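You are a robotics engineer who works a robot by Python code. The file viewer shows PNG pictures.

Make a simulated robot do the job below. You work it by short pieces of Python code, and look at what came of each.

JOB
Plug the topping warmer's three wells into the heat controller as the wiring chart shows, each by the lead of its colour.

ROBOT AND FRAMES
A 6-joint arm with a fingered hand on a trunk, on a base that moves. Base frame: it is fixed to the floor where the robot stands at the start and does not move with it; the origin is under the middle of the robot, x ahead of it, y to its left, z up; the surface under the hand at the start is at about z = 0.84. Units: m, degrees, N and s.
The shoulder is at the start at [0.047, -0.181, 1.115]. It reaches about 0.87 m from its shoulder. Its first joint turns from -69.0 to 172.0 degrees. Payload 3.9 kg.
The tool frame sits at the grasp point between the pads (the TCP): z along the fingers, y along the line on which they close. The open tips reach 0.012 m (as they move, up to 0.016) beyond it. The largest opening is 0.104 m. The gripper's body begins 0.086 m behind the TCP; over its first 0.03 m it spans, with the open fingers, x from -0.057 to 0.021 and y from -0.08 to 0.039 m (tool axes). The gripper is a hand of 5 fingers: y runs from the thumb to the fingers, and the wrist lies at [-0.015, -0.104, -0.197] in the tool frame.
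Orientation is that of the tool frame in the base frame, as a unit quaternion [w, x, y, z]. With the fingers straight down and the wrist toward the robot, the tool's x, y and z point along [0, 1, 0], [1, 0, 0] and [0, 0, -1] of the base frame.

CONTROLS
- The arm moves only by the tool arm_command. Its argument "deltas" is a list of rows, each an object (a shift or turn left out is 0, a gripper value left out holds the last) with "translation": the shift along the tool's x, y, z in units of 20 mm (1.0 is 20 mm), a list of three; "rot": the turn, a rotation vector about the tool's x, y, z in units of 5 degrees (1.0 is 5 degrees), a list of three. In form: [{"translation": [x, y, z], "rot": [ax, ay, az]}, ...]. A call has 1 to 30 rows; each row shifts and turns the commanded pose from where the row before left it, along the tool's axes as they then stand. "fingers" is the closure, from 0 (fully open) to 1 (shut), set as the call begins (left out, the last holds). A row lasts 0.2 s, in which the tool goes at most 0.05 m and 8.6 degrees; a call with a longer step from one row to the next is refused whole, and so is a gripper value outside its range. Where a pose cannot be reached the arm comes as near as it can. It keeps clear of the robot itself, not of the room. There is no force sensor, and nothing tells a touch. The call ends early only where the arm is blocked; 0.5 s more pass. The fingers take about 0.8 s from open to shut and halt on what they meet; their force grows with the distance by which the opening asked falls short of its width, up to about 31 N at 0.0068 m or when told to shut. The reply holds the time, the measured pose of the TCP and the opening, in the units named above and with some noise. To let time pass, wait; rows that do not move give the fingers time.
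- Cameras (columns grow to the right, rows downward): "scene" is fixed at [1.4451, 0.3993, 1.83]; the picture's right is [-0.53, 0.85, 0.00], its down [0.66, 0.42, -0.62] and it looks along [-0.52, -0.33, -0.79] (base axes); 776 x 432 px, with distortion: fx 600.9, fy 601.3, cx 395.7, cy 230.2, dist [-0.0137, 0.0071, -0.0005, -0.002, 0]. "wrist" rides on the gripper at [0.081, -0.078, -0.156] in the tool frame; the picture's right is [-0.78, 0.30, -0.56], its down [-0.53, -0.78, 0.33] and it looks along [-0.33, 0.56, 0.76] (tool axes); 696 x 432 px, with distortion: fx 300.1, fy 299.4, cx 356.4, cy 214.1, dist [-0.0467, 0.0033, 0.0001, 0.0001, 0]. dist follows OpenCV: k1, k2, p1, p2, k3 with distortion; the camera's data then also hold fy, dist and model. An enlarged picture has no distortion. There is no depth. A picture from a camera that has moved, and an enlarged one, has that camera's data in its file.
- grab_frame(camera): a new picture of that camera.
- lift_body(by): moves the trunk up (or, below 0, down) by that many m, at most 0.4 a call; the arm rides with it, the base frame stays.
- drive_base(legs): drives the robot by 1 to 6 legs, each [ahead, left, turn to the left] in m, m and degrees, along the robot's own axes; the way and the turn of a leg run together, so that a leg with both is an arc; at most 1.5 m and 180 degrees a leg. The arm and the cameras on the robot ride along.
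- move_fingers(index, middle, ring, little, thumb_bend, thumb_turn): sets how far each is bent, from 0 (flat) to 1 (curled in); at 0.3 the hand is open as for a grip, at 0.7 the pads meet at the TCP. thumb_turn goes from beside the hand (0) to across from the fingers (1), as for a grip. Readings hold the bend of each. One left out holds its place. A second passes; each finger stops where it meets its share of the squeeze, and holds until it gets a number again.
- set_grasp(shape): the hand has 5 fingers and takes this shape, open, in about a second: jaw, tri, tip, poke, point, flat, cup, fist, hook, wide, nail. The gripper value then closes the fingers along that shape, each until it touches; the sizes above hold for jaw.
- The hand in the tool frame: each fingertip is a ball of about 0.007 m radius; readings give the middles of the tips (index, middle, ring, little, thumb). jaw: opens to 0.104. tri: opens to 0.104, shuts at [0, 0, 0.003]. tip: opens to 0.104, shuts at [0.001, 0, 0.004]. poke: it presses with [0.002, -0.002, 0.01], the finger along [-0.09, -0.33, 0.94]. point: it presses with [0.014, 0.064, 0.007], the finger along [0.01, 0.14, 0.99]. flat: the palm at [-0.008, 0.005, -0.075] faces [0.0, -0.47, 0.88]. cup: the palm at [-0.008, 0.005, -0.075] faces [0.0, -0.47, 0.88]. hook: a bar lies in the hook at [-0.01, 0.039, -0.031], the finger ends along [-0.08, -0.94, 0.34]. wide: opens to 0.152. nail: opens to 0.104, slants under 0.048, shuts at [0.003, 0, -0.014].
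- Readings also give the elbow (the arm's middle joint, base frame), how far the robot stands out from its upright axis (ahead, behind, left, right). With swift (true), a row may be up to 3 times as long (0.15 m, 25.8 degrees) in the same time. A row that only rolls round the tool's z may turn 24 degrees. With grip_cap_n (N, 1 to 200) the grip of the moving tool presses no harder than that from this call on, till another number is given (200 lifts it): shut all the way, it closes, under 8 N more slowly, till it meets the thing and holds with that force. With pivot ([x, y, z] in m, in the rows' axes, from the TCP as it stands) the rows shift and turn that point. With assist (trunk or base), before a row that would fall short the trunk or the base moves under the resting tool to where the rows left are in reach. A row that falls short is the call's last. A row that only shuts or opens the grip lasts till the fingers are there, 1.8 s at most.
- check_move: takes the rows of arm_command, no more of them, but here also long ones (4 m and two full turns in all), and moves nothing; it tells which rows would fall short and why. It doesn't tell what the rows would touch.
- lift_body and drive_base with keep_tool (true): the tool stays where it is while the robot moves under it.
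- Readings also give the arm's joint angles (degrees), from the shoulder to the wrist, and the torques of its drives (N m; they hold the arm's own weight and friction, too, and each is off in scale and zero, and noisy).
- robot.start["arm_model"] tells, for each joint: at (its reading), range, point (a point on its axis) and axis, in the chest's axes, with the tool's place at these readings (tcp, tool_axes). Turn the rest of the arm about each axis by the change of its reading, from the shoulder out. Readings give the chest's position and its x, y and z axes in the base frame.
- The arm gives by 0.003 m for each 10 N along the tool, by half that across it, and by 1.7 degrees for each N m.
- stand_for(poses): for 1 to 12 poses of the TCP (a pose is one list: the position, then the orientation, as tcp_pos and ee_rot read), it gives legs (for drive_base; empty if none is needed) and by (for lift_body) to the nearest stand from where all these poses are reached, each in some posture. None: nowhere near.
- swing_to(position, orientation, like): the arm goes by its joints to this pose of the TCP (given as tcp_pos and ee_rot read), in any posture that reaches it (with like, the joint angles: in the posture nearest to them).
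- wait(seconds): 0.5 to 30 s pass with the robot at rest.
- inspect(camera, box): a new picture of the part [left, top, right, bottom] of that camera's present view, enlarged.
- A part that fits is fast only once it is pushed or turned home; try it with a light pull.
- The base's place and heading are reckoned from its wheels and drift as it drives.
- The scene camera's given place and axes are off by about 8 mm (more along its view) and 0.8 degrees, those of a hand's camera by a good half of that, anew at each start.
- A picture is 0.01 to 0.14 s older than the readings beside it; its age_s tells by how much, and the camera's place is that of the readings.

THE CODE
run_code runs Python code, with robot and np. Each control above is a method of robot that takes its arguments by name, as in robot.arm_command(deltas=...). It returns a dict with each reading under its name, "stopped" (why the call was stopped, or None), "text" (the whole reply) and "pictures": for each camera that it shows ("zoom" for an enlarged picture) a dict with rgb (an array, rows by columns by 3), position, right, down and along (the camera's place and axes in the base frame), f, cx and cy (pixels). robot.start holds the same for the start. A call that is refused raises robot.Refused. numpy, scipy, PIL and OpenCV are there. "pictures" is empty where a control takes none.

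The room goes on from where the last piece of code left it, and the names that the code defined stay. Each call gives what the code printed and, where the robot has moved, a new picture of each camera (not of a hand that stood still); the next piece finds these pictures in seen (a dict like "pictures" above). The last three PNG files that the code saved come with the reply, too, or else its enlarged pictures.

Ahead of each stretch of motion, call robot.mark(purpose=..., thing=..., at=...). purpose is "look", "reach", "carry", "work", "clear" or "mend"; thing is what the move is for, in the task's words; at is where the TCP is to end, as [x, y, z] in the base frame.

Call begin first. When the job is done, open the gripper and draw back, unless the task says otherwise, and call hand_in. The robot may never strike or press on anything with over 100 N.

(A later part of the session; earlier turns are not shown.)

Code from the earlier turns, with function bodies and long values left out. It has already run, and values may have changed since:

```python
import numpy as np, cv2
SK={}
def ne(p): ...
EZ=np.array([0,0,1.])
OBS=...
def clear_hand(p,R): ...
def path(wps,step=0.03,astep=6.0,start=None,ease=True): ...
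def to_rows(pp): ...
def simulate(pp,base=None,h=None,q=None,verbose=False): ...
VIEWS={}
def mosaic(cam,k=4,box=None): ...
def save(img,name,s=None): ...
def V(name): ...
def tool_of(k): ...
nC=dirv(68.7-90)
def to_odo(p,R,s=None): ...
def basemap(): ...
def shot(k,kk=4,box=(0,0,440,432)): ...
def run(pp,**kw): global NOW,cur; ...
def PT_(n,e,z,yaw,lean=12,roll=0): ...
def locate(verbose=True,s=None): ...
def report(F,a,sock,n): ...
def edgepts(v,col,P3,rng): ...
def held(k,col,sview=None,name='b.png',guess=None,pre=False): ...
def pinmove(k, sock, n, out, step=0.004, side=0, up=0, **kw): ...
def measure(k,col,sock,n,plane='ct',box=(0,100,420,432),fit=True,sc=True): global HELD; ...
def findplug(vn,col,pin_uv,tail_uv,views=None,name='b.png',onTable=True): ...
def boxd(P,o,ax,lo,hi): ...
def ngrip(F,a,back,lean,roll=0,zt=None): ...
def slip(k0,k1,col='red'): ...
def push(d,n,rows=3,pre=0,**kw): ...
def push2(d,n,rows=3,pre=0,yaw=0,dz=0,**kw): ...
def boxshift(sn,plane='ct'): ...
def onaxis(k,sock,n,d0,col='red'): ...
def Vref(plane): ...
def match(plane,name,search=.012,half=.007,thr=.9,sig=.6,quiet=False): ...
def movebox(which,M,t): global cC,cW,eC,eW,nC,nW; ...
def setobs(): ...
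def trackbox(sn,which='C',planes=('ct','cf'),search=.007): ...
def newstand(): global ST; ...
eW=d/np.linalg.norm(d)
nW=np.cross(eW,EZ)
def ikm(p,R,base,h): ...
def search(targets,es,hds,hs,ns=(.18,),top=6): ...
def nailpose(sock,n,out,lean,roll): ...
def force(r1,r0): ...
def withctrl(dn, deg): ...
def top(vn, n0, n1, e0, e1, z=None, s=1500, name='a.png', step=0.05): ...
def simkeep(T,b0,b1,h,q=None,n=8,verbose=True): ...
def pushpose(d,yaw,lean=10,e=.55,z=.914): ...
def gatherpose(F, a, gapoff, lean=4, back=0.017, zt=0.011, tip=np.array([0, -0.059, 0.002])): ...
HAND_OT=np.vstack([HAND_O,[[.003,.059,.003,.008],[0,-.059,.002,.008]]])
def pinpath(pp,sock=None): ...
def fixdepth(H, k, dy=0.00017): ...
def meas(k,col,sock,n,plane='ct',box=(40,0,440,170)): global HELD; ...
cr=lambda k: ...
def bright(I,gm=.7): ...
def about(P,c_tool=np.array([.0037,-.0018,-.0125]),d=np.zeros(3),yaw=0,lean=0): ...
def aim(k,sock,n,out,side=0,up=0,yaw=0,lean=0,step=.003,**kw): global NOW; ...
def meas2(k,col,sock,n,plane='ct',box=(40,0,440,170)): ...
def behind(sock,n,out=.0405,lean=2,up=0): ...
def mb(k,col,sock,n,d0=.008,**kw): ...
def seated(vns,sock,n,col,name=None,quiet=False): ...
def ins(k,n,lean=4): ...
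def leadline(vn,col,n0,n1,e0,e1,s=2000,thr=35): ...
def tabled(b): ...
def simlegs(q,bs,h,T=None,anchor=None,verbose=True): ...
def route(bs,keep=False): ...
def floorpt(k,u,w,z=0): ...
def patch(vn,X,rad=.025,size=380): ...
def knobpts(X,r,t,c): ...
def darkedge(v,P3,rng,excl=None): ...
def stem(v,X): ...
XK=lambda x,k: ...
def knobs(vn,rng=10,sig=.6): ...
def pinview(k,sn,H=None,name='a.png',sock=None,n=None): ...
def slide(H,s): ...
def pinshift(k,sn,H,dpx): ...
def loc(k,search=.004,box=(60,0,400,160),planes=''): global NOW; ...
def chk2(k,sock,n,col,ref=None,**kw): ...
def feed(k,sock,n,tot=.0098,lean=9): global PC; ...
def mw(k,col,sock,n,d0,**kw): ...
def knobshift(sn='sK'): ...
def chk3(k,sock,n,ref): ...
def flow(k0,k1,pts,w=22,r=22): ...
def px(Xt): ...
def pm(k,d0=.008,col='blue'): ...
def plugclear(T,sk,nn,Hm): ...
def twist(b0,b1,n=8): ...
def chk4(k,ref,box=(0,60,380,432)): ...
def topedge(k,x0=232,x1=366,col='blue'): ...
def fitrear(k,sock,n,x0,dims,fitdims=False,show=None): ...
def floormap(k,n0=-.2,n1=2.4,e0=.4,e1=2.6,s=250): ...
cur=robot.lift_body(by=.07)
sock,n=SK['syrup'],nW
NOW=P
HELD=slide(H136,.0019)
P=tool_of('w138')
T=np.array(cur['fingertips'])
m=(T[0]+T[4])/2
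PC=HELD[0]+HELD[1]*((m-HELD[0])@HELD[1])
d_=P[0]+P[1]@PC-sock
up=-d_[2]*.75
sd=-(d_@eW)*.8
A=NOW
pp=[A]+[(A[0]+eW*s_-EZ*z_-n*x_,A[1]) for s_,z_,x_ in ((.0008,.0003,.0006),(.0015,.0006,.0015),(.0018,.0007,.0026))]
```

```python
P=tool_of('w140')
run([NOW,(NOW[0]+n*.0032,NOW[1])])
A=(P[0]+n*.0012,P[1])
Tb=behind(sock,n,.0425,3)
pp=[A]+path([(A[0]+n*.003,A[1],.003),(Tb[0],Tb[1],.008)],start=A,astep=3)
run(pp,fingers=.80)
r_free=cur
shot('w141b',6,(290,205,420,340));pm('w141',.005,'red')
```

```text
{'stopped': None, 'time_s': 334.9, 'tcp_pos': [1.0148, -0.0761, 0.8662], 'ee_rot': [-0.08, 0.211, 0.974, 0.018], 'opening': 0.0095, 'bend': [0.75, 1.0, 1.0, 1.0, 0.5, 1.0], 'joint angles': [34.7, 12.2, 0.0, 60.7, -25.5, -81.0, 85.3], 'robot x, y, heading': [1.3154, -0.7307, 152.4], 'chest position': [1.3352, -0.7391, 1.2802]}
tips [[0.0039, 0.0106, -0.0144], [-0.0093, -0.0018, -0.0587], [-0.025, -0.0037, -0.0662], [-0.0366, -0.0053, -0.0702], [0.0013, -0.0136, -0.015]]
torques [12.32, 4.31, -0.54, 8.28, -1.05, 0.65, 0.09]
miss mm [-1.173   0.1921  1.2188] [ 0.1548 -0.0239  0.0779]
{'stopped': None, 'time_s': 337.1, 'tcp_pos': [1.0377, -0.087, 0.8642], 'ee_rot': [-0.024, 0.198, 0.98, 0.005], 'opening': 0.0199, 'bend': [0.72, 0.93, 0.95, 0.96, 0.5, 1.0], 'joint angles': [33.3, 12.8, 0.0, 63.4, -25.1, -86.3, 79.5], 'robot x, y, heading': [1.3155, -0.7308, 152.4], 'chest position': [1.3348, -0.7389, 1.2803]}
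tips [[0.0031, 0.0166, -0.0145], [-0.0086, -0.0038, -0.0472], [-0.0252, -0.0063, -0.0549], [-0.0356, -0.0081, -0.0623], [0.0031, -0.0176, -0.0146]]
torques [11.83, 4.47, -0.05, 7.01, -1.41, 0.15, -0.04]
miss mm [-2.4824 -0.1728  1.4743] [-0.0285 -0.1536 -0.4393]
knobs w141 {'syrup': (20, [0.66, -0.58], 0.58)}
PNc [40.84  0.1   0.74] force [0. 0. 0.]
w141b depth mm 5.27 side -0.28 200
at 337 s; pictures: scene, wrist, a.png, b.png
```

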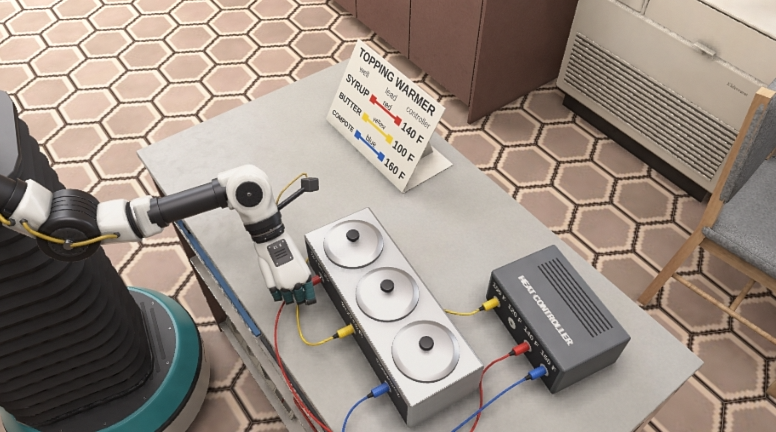

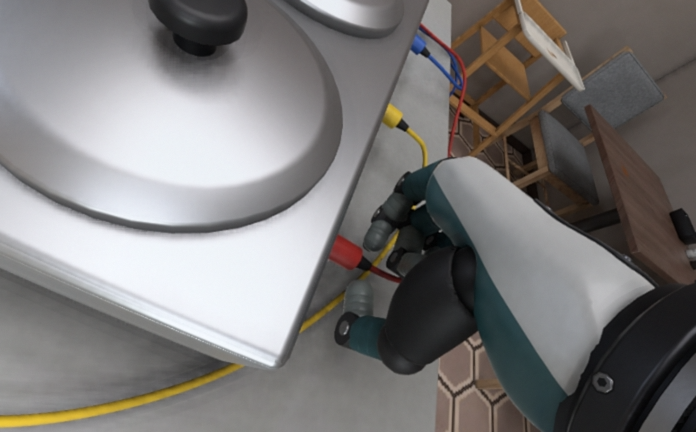

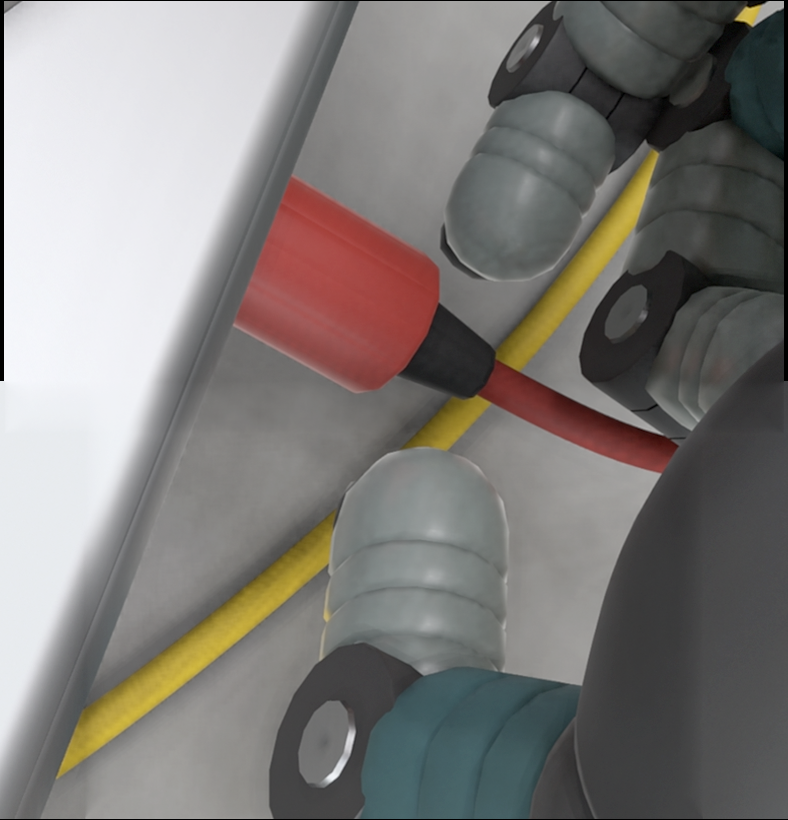

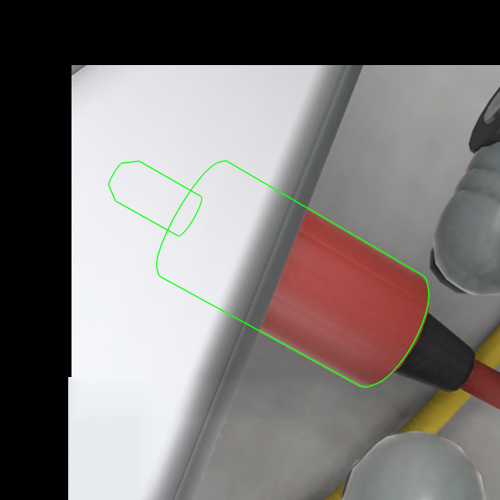

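```python
A=(NOW[0]-EZ*.0003,NOW[1])
run([NOW,A,A],fingers=1.0,grip_cap_n=6)
r_free=cur
pp=[A]+[(A[0]-n*d_+(EZ*.0026-eW*.0008)*max(0,(d_-.003)/.012),A[1]) for d_ in (.002,.0045,.007,.0095,.012,.015)]
run(pp)
shot('w142b',6,(290,205,420,340));pm('w142',.008,'red')
```

```text
{'stopped': None, 'time_s': 338.8, 'tcp_pos': [1.0377, -0.086, 0.8642], 'ee_rot': [-0.024, 0.198, 0.98, 0.005], 'opening': 0.0022, 'bend': [0.76, 0.97, 0.99, 1.0, 0.5, 1.0], 'joint angles': [33.1, 12.8, 0.0, 63.6, -25.0, -86.4, 79.5], 'robot x, y, heading': [1.3155, -0.7308, 152.4], 'chest position': [1.3348, -0.7389, 1.2802]}
tips [[0.0037, 0.0057, -0.0136], [-0.0075, -0.0024, -0.0539], [-0.0247, -0.0071, -0.0611], [-0.0358, -0.0079, -0.0674], [0.003, -0.0112, -0.015]]
torques [11.2, 4.29, -0.45, 7.76, -1.18, 0.24, 0.05]
miss mm [-2.5243  0.754   1.7472] [-0.0272 -0.149  -0.4147]
{'stopped': None, 'time_s': 340.3, 'tcp_pos': [1.0291, -0.0824, 0.8654], 'ee_rot': [-0.023, 0.198, 0.98, 0.004], 'opening': 0.0023, 'bend': [0.75, 1.0, 1.0, 1.0, 0.5, 1.0], 'joint angles': [35.9, 12.2, 0.0, 59.2, -25.9, -85.1, 80.0], 'robot x, y, heading': [1.3156, -0.7308, 152.3], 'chest position': [1.3374, -0.7389, 1.2776]}
tips [[0.004, 0.0063, -0.0131], [-0.0082, -0.0024, -0.0588], [-0.0246, -0.0043, -0.065], [-0.0367, -0.0059, -0.0706], [0.0015, -0.0112, -0.015]]
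torques [15.26, 0.6, -0.41, 10.02, -0.58, 2.35, 0.17]
miss mm [ 2.9137 -1.085   0.3547] [-0.1688 -0.2277 -0.4123]
knobs w142 {'syrup': (40, [-0.15, 0.26], 0.7)}
PNc [31.82  0.46  1.52] force [-10.   -2.7   1.1]
w142b depth mm 9.37 side -0.64 94
at 340 s; pictures: scene, wrist, a.png, b.png
```

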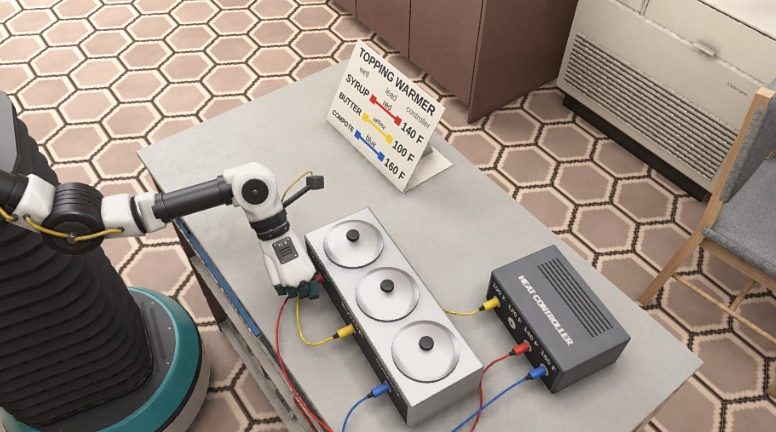

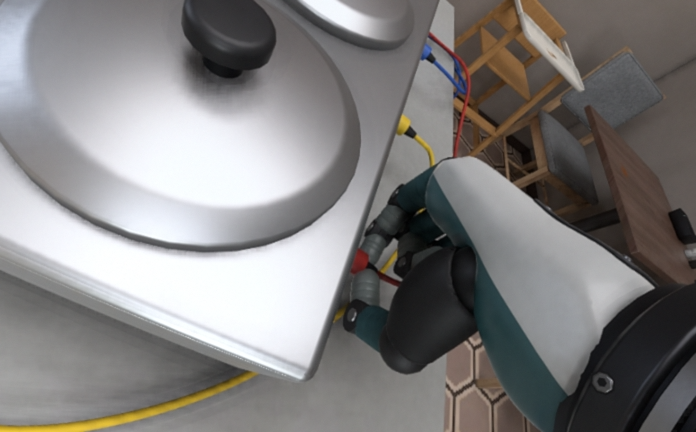

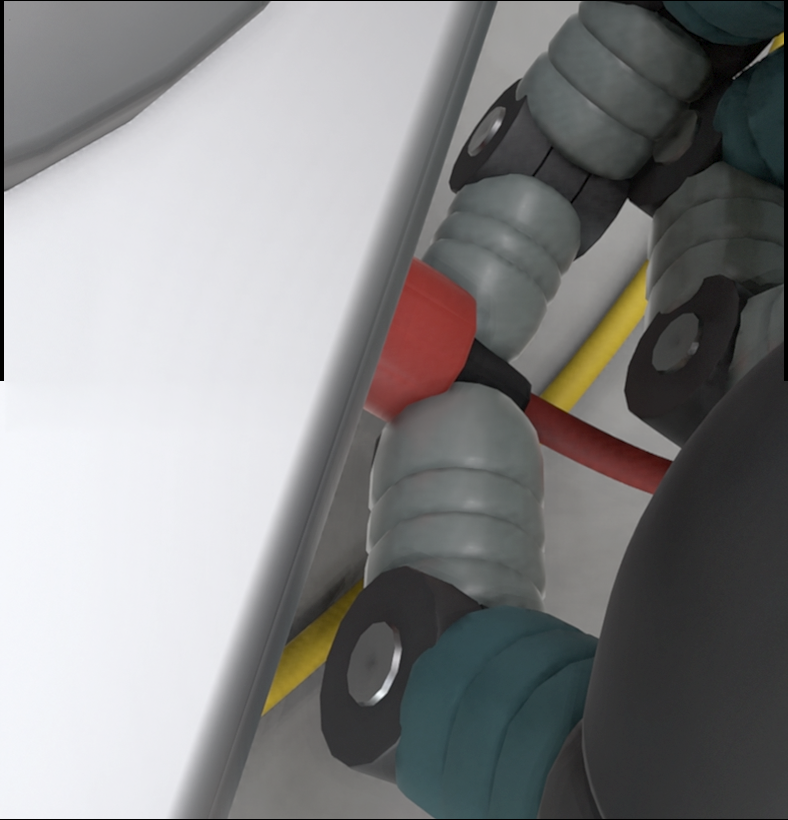

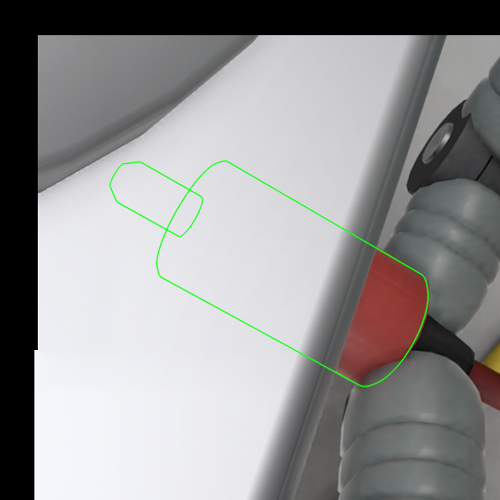

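```python
A=NOW
run([A]+[(A[0]+n*d_+(-EZ*.0022+eW*.0006)*min(1,d_/.006),A[1]) for d_ in (.003,.006,.0098)])
shot('w143b',6,(290,205,420,340));pm('w143',.009,'red')
```

```text
{'stopped': None, 'time_s': 341.4, 'tcp_pos': [1.0315, -0.0844, 0.8622], 'ee_rot': [-0.026, 0.196, 0.98, 0.004], 'opening': 0.0023, 'bend': [0.76, 1.0, 1.0, 1.0, 1.0, 1.0], 'joint angles': [34.4, 12.5, 0.0, 61.6, -25.4, -85.6, 79.8], 'robot x, y, heading': [1.3153, -0.7307, 152.4], 'chest position': [1.3343, -0.7376, 1.2785]}
tips [[0.0045, 0.0065, -0.0144], [-0.0082, -0.0024, -0.0588], [-0.0246, -0.0043, -0.065], [-0.0375, -0.0063, -0.0702], [0.0023, -0.0108, -0.0172]]
torques [10.31, 5.35, -0.43, 6.88, -1.09, -0.47, -0.13]
miss mm [-4.0255  0.6736 -0.5467] [-0.0719  0.1029 -0.1844]
knobs w143 {'syrup': (33, [-0.24, 0.26], 1.1)}
PNc [34.37 -0.29  0.71] force [ 3.5 -0.9 -0.3]
w143b depth mm 9.43 side -1.15 108
at 341 s; pictures: scene, wrist, a.png, b.png
```

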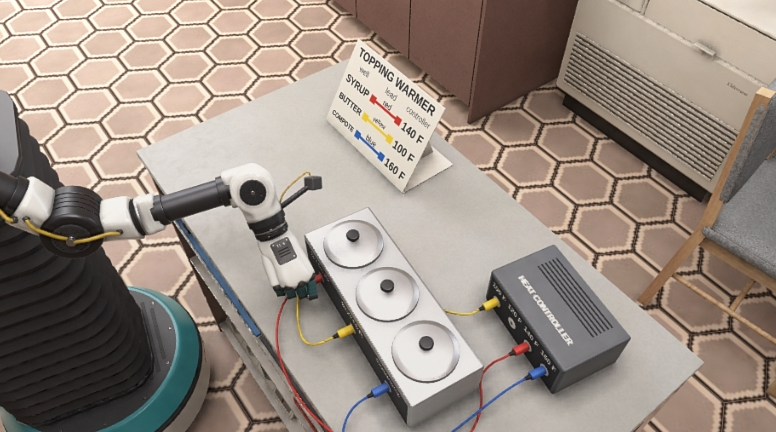

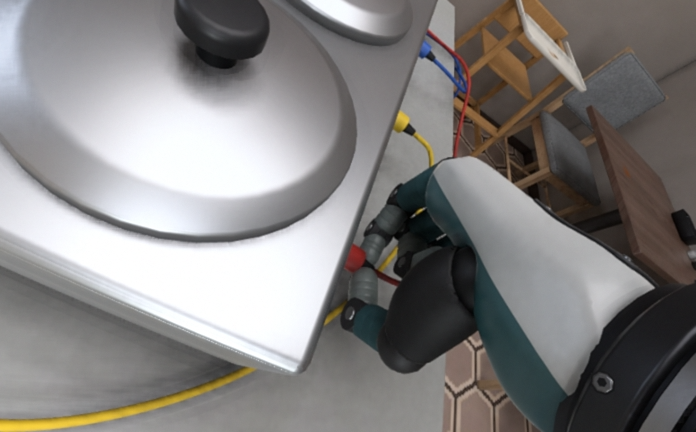

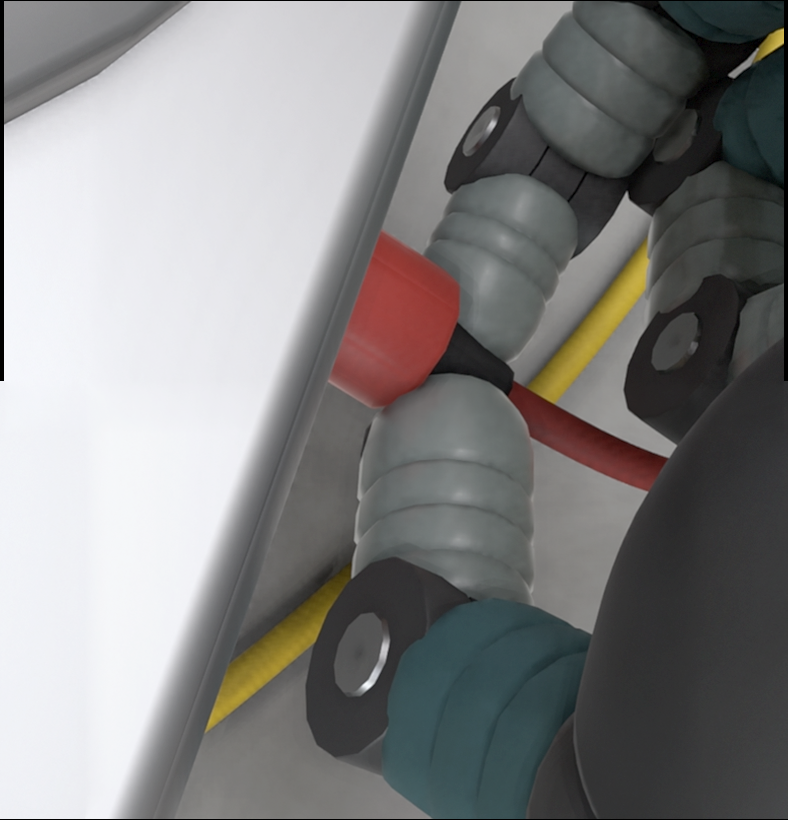

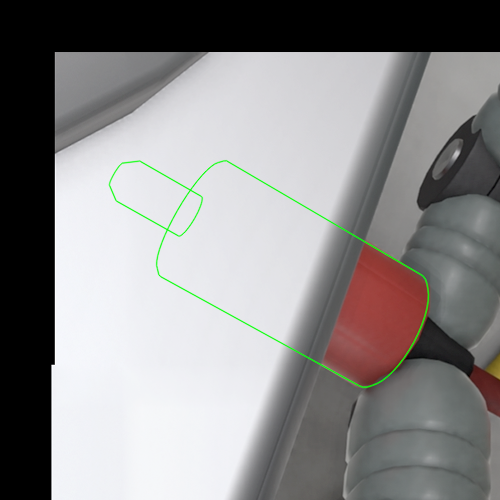

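```python
HAND=HAND_OT
P=tool_of('w143');A=NOW
TEnd=PT_(1.0,.15,1.02,172,4)
pp=[A,(A[0]+EZ*.0005,A[1])]+path([(A[0]+n*.002+EZ*.03,A[1],.013),(A[0]+n*.01+EZ*.09-eW*.02,A[1],.03),(TEnd[0],TEnd[1],.035)],start=(A[0]+EZ*.004,A[1]))
simulate(pp,basemap());chk=robot.check_move(deltas=to_rows(pp))['text'].split('\n')[0];print(chk)
if 'every row' in chk:
    robot.mark(purpose='clear',thing='red plug in SYRUP',at=to_odo(*TEnd)[0].tolist())
    run(pp,fingers=0)
```

```text
rows 11 err,marg,arm,hand,dq [0, 7, (0.098, 'warmer', 0), (0.0136, 'table', 21, 0), 7] end q [  30.   -4.  102.  -37. -108.   49.]
every row is in reach
{'stopped': None, 'time_s': 345.4, 'tcp_pos': [1.0112, -0.2381, 1.0199], 'ee_rot': [-0.033, 0.029, 0.999, 0.003], 'opening': 0.104, 'bend': [0.3, 0.93, 0.95, 0.96, 0.33, 0.97], 'joint angles': [31.1, -4.1, 0.0, 102.6, -38.3, -108.2, 48.1], 'robot x, y, heading': [1.3155, -0.7308, 152.4], 'chest position': [1.3329, -0.7406, 1.2788]}
tips [[0.0005, 0.0577, 0.0023], [-0.0086, -0.0037, -0.0475], [-0.0248, -0.0071, -0.0553], [-0.0356, -0.0079, -0.0627], [0.0, -0.0608, 0.0022]]
torques [10.21, -0.58, -0.45, 6.19, -0.91, 0.43, -0.02]
miss mm [-3.1755  0.9463 -1.0545] [ 0.2463 -0.2104 -0.0564]
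at 345 s; pictures: scene, wrist
```

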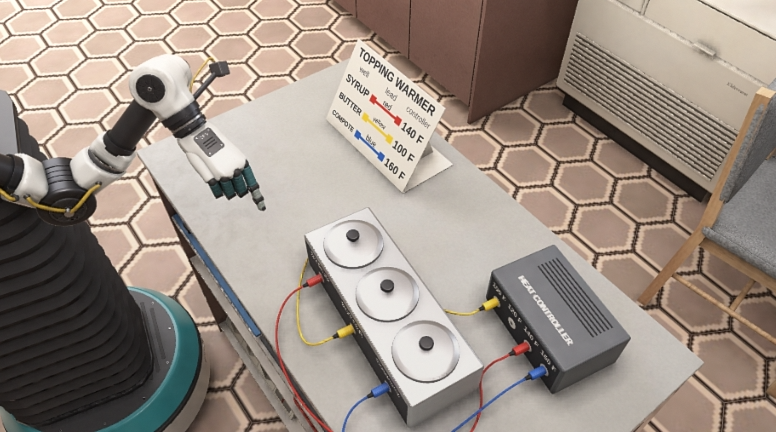

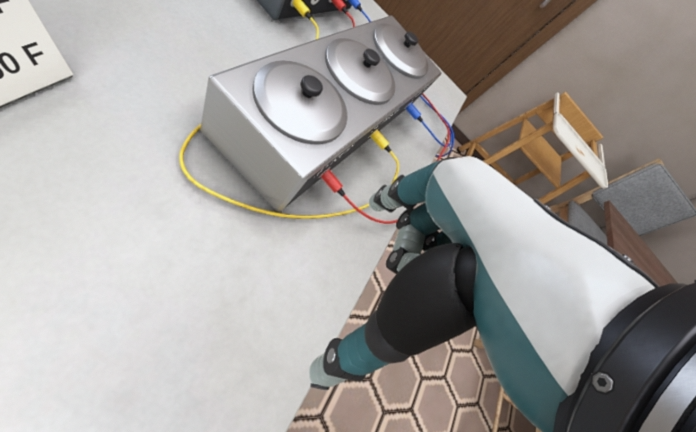

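```python
VIEWS['s144']=mosaic('scene',6,(270,195,660,432));trackbox('s144','C')
knobs('s144',rng=4)
ims=[]
for sk,nn,col in (('syrup',nW,'red'),('butter',nW,'yellow'),('compote',nW,'blue'),('140',nC,'red'),('100',nC,'yellow'),('160',nC,'blue')):
    print(sk,end=' ');seated(['s144'],SK[sk],nn,col)
    I,M=patch('s144',SK[sk]+nn*.008+EZ*.004,.045,480);ims.append(I)
save(bright(np.vstack([np.hstack(ims[:3]),np.hstack(ims[3:])])),'a.png')
save(V('s144'),'b.png',.6)
VIEWS['s144c']=mosaic('scene',4,(320,30,460,200));match('sg','s144c',search=.004,half=.01,thr=.85)
s0=robot.start['pictures']['scene']['rgb'];s1=robot.grab_frame(camera='scene')['pictures']['scene']['rgb']
save(np.hstack([s0,s1]),'c.png')
print('controller now',ne(OBS['ctrl'][0]),np.degrees(np.arctan2(nC[1],nC[0])))
```

```text
C moved mm [-0.04  0.03] deg 0.02 50 res 0.14
C moved mm [ 0. -0.] deg 0.00 50 res 0.13
knobs s144 {'syrup': (57, [0.06, 0.02], 0.13), 'butter': (56, [0.05, 0.05], 0.13), 'compote': (54, [0.14, -0.01], 0.18)}
syrup red gap mm 0.31 yaw 1.7 pitch 6.2 off [-0.01  0.01] cost 0.20 [110]
butter yellow gap mm 0.12 yaw 1.7 pitch 0.4 off [-0.19  0.1 ] cost 0.21 [120]
compote blue gap mm 0.06 yaw 1.1 pitch 1.9 off [-0.21  0.08] cost 0.19 [139]
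140 red gap mm 0.21 yaw 0.1 pitch 1.1 off [-0.14  0.05] cost 0.22 [122]
100 yellow gap mm 0.17 yaw -0.5 pitch 0.8 off [-0.18  0.08] cost 0.22 [124]
160 blue gap mm 0.06 yaw 0.9 pitch 1.7 off [-0.27  0.08] cost 0.21 [135]
sg s144c 70 of 70 shift mm [-0.1  0. ]
controller now [0.6508 0.6268 0.8375] -30.912478795868463
at 345 s; pictures: a.png, b.png, c.png
```

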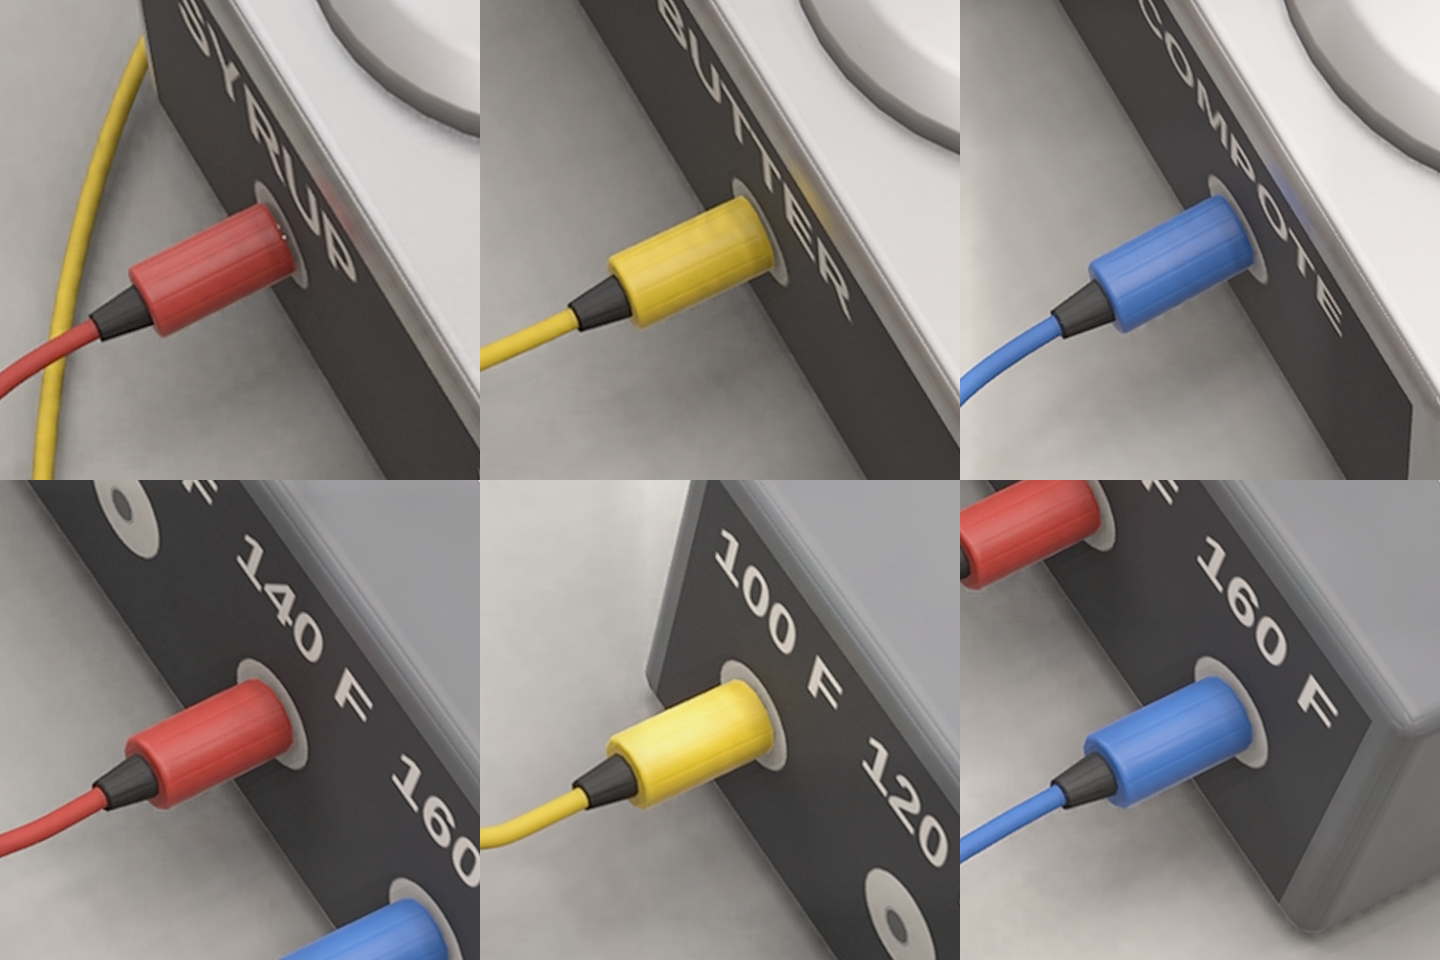

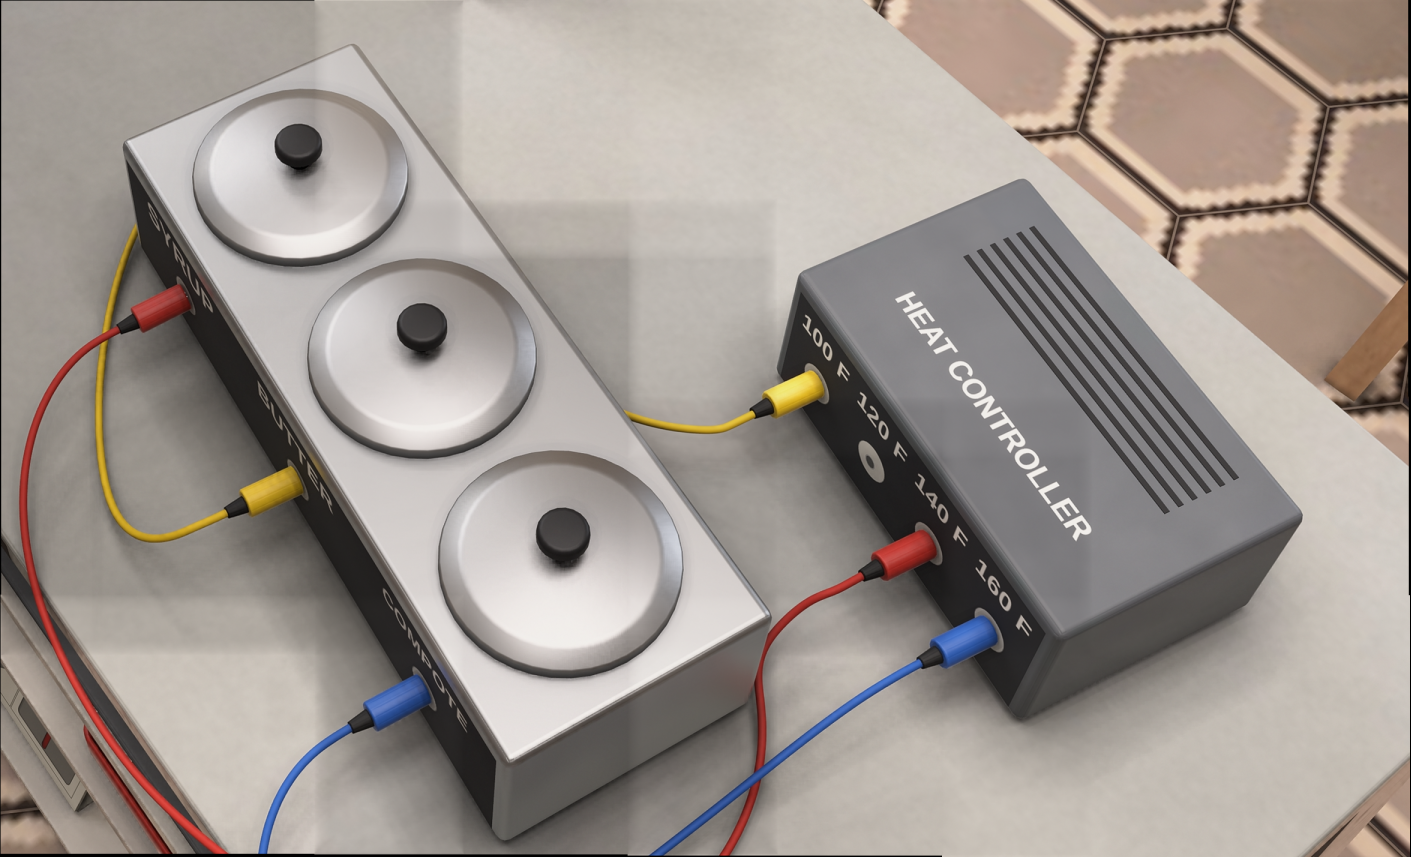

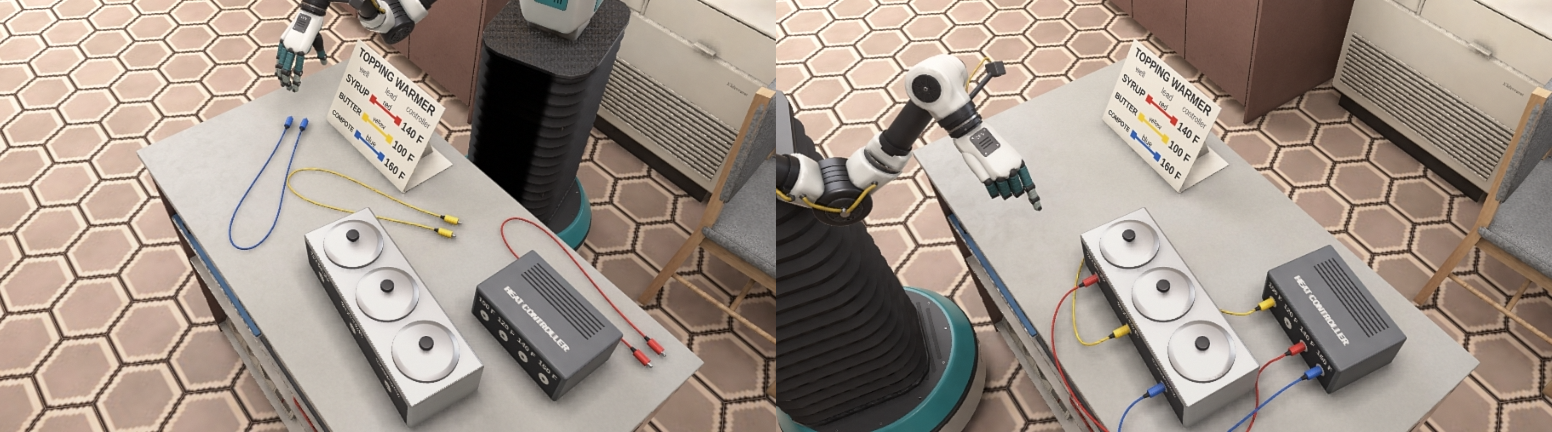

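```python
import inspect as _i
from PIL import Image
r1=robot.grab_frame(camera='scene')
Image.fromarray(np.asarray(r1['pictures']['scene']['rgb']).astype('uint8')).resize((1552,864),Image.LANCZOS).save('final_scene.png')
r2=robot.grab_frame(camera='wrist')
Image.fromarray(np.asarray(r2['pictures']['wrist']['rgb']).astype('uint8')).resize((1392,864),Image.LANCZOS).save('final_wrist.png')
r3=robot.inspect(camera='wrist',box=[280,140,396,220])
Image.fromarray(np.asarray(r3['pictures']['zoom']['rgb']).astype('uint8')).save('final_wz.png')
print(r2['text'][:1500])
```

```text
taken
at 345 s; pictures: final_scene.png, final_wrist.png, final_wz.png
```

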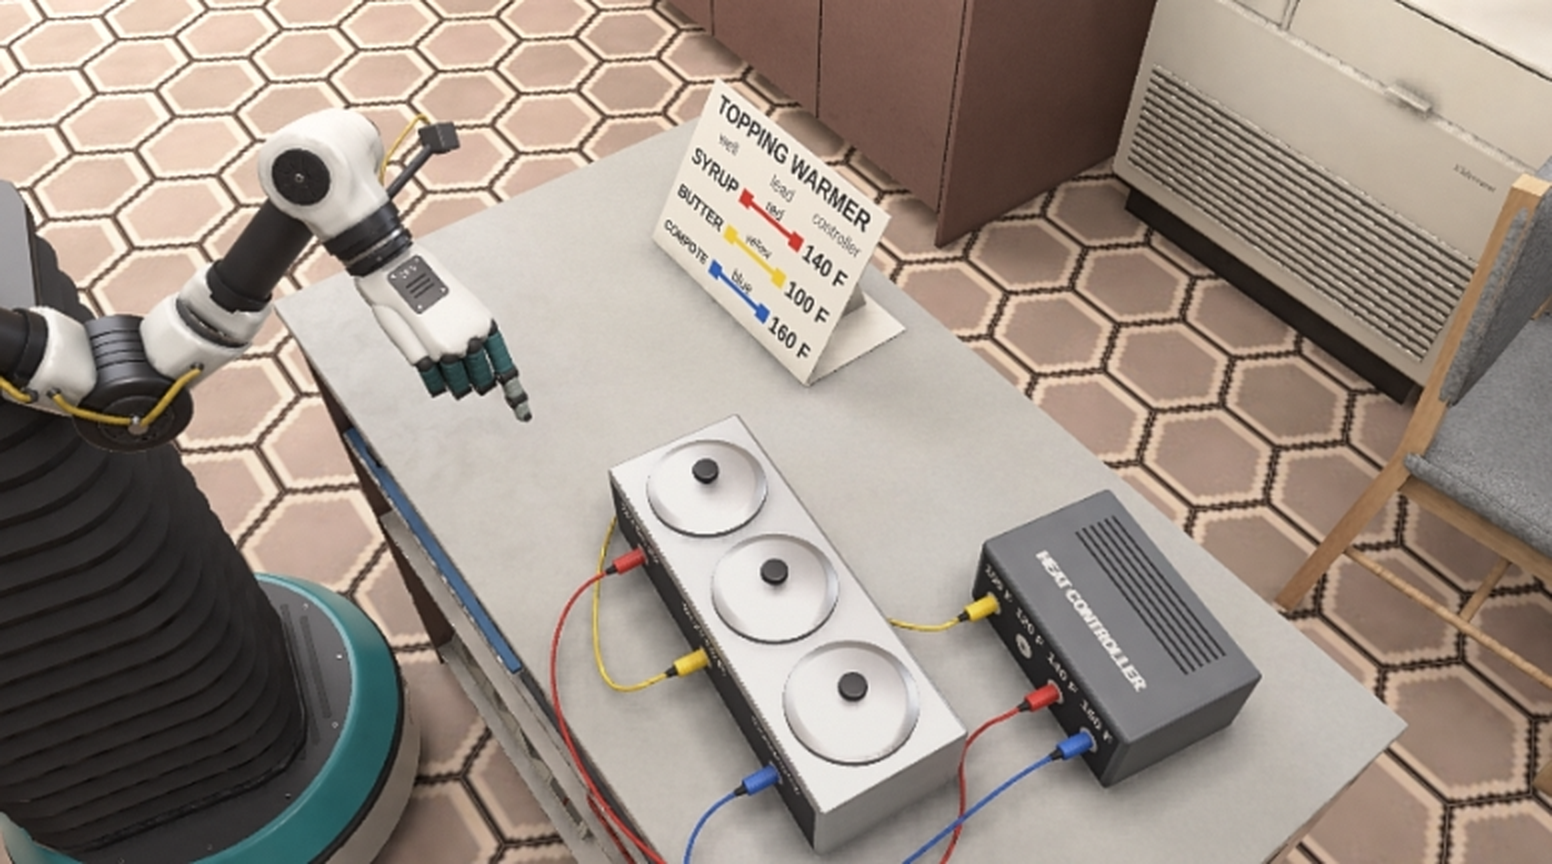

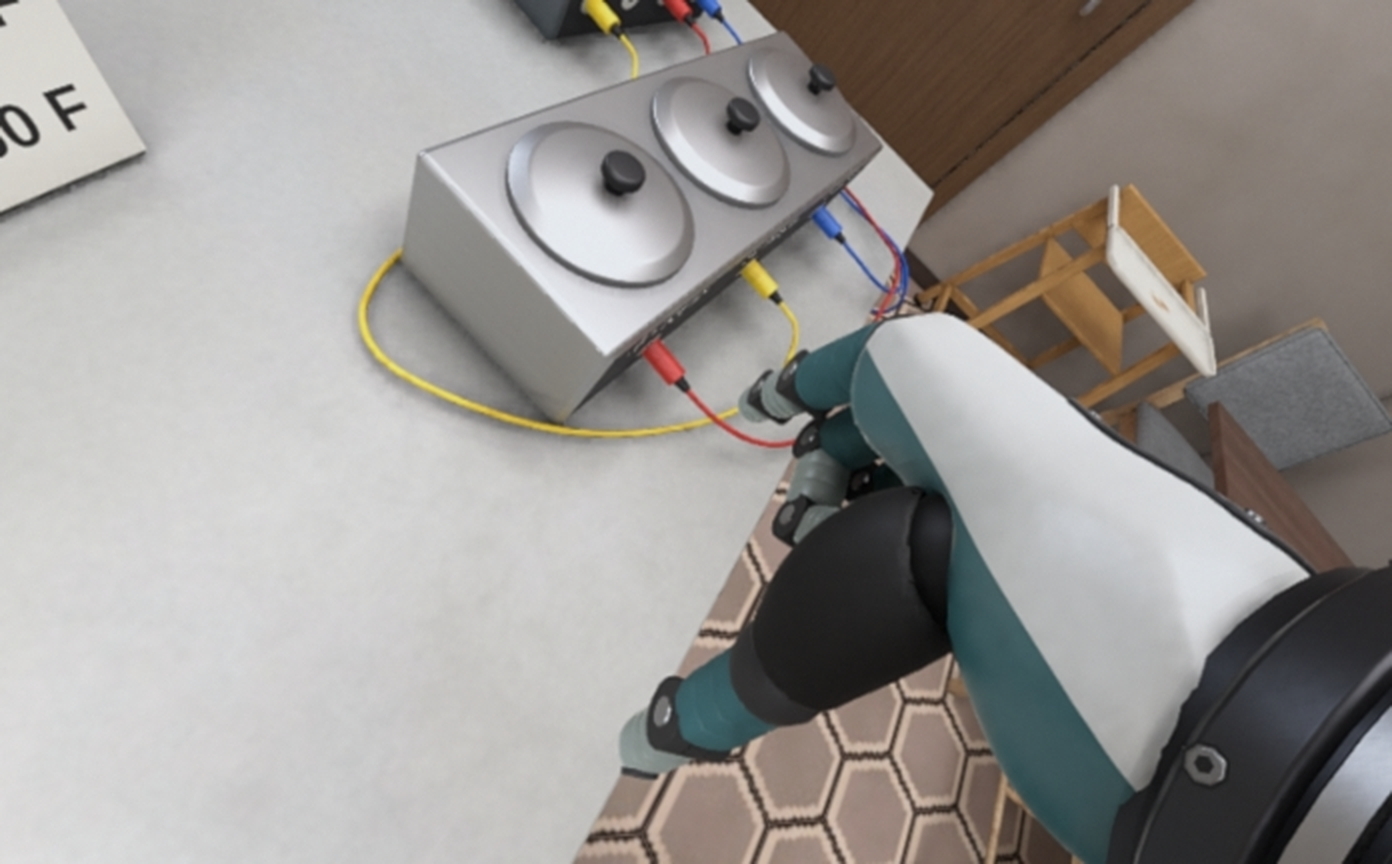

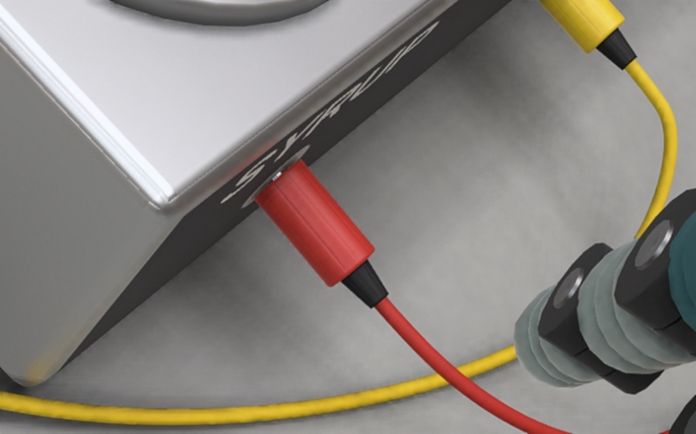

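```python
try:
    shot('w144',4,(230,0,480,230))
    shot('w144b',6,(280,140,396,220))
    print([k for k in V.keys()][-12:])
    print(knobs('w144'))
    print(locate())
except Exception as e:
    import traceback; traceback.print_exc()
```

```text
Traceback (most recent call last):
  File "code288", line 4, in <module>
    print([k for k in V.keys()][-12:])
                      ^^^^^^
AttributeError: 'function' object has no attribute 'keys'
at 345 s; pictures: 3549_zoom.png, 3551_zoom.png, 3552_zoom.png
```

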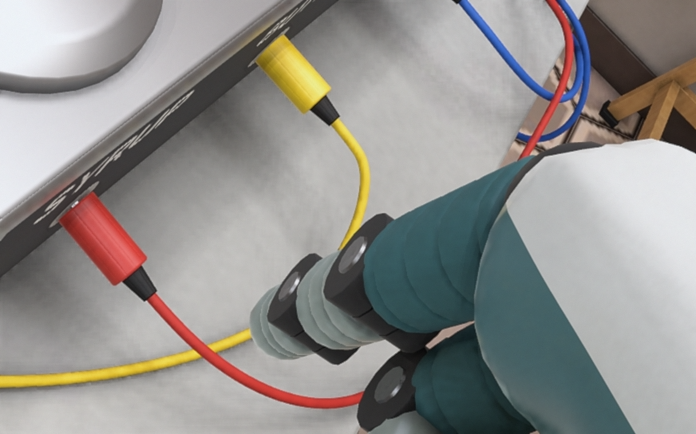

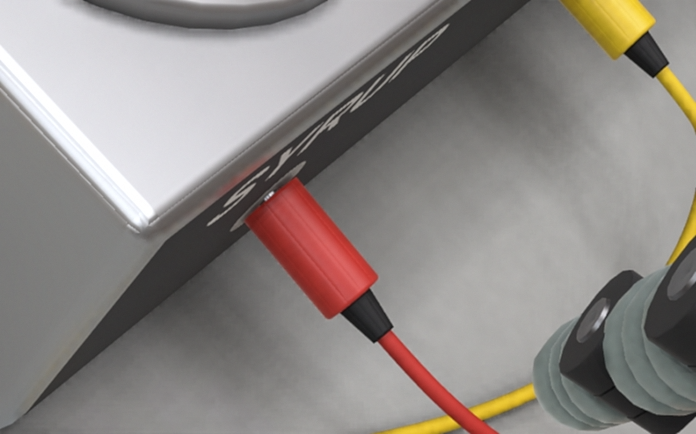

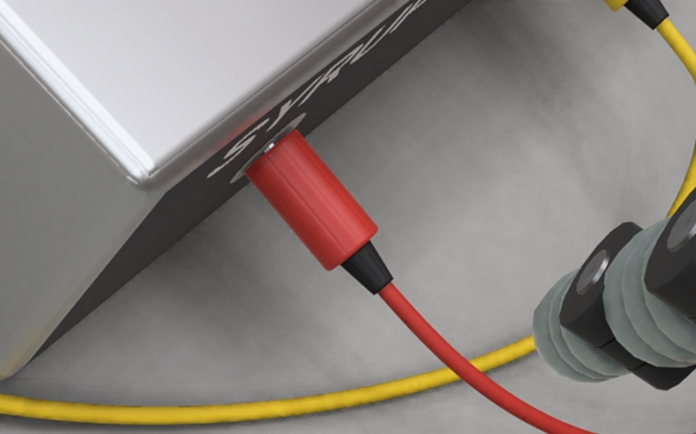

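```python
import traceback
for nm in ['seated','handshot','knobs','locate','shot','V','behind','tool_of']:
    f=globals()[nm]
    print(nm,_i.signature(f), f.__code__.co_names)
try:
    print(knobs('w144'))
except Exception: traceback.print_exc()
try:
    print(locate())
except Exception: traceback.print_exc()
```

```text
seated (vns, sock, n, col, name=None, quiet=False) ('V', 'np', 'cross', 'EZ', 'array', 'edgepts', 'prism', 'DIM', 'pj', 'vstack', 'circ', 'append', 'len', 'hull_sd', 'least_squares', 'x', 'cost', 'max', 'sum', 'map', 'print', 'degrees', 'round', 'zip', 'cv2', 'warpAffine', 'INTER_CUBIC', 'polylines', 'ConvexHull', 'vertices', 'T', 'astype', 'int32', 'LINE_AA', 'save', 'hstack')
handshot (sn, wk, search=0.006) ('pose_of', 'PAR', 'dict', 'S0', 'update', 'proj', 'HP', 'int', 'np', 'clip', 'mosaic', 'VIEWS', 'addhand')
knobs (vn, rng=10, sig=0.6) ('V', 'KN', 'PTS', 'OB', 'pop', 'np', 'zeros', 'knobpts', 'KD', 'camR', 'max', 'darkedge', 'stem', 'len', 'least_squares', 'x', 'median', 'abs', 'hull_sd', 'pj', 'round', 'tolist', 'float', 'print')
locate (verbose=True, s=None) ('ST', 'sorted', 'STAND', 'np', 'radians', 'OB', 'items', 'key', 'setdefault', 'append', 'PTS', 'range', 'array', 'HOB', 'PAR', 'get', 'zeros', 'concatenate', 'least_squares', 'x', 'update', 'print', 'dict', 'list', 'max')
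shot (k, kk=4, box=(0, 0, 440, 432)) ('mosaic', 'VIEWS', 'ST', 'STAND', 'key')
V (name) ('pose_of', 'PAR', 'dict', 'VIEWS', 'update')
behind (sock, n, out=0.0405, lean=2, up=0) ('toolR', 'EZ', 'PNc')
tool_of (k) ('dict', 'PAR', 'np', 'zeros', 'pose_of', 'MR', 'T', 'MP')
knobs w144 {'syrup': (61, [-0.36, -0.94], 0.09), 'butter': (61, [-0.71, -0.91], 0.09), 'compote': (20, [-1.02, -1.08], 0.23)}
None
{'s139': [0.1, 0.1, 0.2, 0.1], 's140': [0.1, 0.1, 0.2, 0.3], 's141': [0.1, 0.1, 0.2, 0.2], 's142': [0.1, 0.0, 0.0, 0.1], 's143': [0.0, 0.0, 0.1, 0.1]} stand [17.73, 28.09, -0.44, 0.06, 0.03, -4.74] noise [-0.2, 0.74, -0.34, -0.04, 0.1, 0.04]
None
at 345 s; pictures: none, as the robot has not moved
```

```python
try:
    print(seated(['s144','w144b'],SK['syrup'],nW,'red','a.png'))
    print(seated(['w144b'],SK['syrup'],nW,'red'))
    print(seated(['s144'],SK['syrup'],nW,'red'))
    print('butter',seated(['s144','w144'],SK['butter'],nW,'yellow','b.png'))
    print('compote',seated(['s144','w144'],SK['compote'],nW,'blue'))
except Exception: traceback.print_exc()
```

```text
red gap mm 0.56 yaw 0.4 pitch 4.2 off [0.08 0.11] cost 0.12 [112, 175]
(array([ 0.9858, -0.0498,  0.8765]), array([-0.884 ,  0.4617,  0.0733]))
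red gap mm 0.50 yaw -0.0 pitch 4.7 off [0.11 0.08] cost 0.15 [176]
(array([ 0.9857, -0.0497,  0.8764]), array([-0.8868,  0.4547,  0.0824]))
red gap mm 0.31 yaw 1.7 pitch 6.2 off [-0.01  0.01] cost 0.20 [110]
(array([ 0.9855, -0.0498,  0.8763]), array([-0.8708,  0.4798,  0.1071]))
yellow gap mm 0.30 yaw 1.0 pitch -0.8 off [-0.2   0.16] cost 0.13 [119, 95]
butter (array([1.0427, 0.0617, 0.8768]), array([-0.8818,  0.4714, -0.0148]))
blue gap mm 0.24 yaw 0.5 pitch 0.4 off [-0.2   0.12] cost 0.14 [139, 84]
compote (array([1.0998, 0.1732, 0.8767]), array([-0.8858,  0.4639,  0.0072]))
at 345 s; pictures: a.png, b.png
```

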